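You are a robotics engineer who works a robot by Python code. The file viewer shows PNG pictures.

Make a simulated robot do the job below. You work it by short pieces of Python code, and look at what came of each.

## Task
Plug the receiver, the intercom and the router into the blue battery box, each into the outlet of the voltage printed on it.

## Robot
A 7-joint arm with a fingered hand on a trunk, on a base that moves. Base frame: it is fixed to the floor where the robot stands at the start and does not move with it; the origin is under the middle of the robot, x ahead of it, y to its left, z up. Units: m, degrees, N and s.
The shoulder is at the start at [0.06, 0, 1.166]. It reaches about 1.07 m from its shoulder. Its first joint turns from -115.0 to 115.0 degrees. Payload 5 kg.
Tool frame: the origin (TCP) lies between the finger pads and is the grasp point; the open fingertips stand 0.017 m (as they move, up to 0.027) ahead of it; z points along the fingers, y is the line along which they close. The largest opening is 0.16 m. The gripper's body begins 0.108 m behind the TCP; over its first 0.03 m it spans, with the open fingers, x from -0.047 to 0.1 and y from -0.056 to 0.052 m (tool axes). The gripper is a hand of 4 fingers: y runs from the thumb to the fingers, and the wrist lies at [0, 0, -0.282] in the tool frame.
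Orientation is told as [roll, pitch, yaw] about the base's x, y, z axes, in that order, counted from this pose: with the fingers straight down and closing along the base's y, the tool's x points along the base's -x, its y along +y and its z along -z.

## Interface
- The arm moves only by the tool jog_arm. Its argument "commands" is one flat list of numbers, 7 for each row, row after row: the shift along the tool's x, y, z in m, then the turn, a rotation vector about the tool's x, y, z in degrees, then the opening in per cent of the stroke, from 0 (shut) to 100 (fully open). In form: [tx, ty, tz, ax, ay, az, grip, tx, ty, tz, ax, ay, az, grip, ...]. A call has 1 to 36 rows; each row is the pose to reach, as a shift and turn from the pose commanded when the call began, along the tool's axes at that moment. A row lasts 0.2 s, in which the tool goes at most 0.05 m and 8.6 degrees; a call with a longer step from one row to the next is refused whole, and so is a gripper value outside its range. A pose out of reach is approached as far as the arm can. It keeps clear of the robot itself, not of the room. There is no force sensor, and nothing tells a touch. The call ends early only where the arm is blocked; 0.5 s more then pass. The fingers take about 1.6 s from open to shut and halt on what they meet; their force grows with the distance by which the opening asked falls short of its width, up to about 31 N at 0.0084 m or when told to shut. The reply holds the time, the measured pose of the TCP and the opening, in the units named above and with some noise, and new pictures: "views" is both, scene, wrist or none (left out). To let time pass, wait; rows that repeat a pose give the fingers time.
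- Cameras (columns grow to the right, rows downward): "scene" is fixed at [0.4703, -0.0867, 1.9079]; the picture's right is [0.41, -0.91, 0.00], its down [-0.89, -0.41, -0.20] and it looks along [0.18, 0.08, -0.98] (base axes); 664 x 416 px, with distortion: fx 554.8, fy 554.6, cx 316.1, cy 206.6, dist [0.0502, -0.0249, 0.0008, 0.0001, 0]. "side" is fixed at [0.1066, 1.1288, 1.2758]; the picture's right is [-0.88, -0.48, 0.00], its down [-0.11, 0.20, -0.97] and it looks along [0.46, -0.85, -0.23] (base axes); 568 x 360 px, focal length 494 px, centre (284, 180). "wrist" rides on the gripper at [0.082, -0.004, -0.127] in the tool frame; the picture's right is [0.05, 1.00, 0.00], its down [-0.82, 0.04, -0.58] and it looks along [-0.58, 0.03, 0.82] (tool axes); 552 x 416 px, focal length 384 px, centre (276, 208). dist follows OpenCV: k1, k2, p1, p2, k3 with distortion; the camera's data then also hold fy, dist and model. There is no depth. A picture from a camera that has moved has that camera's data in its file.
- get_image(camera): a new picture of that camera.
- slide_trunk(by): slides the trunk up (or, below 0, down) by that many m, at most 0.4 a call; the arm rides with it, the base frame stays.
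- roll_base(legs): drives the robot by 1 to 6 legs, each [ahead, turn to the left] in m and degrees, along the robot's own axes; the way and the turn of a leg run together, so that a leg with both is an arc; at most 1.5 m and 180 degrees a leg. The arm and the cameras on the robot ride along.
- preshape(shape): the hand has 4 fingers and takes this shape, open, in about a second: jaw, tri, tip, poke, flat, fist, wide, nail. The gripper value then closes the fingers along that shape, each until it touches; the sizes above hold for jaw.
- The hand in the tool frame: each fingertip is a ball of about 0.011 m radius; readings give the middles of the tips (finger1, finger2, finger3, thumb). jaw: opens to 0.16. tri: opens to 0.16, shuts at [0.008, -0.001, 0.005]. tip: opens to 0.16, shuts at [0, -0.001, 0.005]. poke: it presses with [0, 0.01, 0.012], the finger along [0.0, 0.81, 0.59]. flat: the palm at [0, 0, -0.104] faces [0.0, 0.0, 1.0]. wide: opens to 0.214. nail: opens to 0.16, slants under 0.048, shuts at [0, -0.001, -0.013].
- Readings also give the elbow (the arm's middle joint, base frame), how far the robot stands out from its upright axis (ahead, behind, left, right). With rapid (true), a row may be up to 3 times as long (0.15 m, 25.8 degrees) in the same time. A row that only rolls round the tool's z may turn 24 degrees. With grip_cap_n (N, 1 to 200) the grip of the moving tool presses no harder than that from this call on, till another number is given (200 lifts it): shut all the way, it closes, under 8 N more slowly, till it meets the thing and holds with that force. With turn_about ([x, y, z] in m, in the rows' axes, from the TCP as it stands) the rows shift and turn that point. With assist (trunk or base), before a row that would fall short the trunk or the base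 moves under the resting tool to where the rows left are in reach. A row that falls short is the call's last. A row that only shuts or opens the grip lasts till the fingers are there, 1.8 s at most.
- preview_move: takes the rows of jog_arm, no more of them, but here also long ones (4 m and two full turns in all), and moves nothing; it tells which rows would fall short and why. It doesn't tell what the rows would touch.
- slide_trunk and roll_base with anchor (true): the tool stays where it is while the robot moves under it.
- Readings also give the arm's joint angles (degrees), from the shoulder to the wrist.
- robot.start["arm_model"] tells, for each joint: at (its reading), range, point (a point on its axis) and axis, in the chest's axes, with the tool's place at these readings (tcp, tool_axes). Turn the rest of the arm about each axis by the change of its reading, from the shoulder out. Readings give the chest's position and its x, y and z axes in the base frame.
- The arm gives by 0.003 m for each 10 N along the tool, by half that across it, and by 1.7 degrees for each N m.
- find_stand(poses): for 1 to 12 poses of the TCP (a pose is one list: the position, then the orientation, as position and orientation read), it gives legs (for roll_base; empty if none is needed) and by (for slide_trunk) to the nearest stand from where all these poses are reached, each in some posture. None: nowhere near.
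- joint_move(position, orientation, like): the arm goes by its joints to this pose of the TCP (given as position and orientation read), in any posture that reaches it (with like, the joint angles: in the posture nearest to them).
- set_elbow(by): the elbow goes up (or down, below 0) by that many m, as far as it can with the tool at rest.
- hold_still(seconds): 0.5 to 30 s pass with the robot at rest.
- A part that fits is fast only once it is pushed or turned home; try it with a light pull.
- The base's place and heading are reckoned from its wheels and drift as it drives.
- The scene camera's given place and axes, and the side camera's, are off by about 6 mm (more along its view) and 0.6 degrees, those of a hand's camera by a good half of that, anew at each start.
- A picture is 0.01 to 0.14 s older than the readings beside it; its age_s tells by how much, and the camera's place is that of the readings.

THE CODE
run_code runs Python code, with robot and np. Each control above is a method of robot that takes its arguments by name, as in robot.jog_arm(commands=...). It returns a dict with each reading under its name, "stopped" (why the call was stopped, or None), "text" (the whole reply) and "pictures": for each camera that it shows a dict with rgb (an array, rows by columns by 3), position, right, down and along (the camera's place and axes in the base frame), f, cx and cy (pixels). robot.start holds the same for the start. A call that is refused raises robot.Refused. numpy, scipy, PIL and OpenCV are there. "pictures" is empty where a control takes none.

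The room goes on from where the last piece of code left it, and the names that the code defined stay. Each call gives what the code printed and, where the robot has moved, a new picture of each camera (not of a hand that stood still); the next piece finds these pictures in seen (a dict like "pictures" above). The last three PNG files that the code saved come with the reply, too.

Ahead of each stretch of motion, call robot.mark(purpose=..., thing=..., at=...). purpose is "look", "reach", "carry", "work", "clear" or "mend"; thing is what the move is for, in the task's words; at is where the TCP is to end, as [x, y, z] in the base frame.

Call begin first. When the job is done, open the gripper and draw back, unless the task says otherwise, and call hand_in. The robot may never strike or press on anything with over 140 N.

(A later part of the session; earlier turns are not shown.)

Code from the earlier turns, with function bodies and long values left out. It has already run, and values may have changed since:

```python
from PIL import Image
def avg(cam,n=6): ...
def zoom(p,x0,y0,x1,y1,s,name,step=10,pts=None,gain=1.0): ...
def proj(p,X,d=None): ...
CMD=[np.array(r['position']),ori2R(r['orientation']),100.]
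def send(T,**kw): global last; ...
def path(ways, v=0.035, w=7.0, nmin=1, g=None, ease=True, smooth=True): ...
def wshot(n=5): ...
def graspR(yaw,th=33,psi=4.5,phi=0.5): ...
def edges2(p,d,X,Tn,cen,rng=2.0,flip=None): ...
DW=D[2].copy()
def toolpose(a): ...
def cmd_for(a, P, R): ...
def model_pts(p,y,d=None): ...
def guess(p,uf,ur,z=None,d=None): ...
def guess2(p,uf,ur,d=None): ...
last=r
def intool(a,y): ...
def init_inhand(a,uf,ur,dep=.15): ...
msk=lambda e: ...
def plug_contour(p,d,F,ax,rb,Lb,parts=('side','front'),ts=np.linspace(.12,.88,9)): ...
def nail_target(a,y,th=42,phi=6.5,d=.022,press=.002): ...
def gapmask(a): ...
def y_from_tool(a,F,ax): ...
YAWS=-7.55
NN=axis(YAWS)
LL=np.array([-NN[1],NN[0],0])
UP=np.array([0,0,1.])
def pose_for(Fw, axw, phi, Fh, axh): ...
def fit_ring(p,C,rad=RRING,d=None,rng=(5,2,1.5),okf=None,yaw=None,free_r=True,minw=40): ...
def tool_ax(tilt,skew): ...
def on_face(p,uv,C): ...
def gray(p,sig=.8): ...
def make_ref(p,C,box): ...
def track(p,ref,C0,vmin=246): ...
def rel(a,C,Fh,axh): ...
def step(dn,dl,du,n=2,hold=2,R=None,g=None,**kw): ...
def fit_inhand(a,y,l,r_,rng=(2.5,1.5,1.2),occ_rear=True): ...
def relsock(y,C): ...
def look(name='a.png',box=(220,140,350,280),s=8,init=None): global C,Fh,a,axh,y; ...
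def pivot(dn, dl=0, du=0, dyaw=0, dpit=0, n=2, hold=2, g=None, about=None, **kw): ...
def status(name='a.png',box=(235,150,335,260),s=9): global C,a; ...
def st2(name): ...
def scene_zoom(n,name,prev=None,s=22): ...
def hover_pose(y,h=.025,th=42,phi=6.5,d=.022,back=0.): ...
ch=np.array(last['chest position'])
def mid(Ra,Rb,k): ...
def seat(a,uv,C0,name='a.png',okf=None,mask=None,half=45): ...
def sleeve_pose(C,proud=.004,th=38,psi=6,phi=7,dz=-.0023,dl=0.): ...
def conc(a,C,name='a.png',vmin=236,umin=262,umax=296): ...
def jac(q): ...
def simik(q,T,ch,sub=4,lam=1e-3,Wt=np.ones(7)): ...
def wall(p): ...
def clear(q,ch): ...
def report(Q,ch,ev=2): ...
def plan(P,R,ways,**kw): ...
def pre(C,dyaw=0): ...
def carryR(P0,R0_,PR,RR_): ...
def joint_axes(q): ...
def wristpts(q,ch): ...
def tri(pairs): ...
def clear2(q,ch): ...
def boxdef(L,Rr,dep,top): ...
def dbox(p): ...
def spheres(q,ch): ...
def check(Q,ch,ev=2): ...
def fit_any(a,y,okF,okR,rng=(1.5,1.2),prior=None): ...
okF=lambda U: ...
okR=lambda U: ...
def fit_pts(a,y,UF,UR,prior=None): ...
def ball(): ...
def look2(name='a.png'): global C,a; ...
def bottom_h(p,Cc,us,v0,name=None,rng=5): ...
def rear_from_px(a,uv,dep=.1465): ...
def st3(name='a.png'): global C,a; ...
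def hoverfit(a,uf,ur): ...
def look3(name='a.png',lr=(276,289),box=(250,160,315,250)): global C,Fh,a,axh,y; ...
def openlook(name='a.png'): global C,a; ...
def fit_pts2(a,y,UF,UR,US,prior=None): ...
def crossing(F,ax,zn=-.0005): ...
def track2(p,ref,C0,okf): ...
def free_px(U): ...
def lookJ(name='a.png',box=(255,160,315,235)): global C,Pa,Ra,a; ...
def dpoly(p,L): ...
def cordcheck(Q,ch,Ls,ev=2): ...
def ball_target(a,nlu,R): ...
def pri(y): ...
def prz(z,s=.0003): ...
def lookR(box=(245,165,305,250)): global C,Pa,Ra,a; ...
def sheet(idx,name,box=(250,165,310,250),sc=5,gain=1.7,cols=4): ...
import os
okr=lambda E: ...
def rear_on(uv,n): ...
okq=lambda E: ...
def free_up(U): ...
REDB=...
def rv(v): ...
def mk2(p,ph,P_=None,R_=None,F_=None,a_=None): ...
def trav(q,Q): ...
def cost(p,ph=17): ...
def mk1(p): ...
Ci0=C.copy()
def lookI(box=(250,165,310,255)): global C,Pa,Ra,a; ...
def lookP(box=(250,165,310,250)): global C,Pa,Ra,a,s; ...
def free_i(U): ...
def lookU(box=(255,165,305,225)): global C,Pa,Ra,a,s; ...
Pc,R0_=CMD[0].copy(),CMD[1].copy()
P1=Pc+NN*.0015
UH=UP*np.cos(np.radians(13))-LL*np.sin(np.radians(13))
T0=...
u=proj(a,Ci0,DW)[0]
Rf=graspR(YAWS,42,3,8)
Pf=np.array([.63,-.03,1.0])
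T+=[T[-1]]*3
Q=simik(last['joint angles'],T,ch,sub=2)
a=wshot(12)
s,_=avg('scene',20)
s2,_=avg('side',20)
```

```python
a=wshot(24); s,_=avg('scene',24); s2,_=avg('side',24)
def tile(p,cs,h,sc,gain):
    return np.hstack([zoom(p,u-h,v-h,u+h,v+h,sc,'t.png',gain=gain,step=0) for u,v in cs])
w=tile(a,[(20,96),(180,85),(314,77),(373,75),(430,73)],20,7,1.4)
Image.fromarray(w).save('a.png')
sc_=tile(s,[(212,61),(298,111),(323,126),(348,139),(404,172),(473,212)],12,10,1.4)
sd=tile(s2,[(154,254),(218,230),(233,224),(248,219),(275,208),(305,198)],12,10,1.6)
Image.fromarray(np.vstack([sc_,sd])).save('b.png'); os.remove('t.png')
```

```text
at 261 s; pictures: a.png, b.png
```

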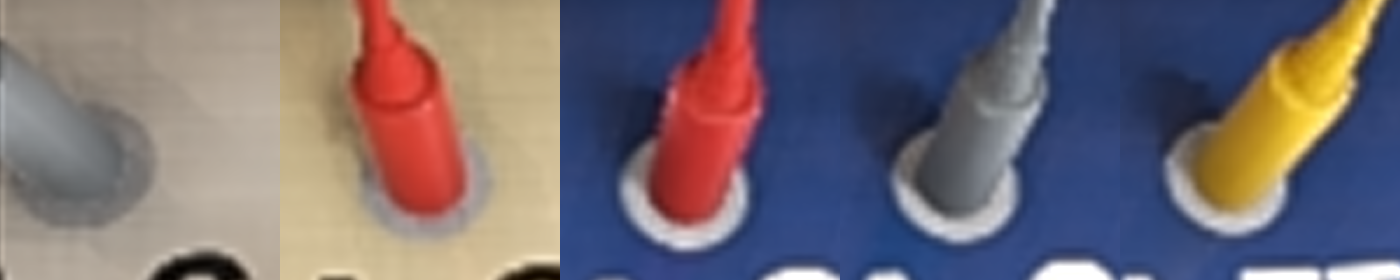

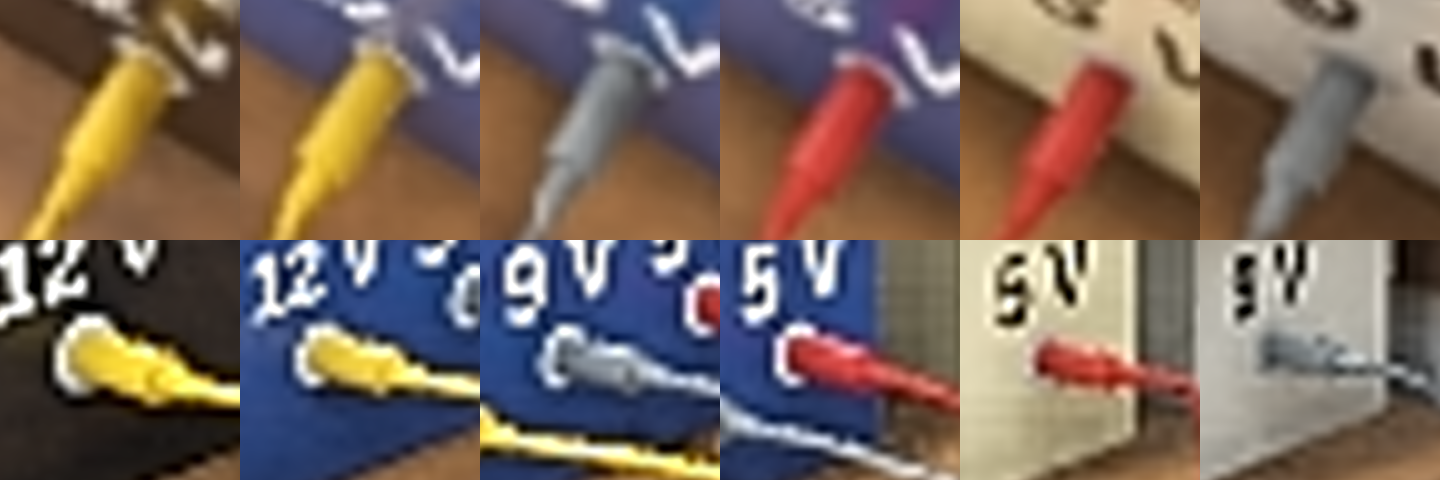

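Request:
hand_in()

```text
Handed in.
```

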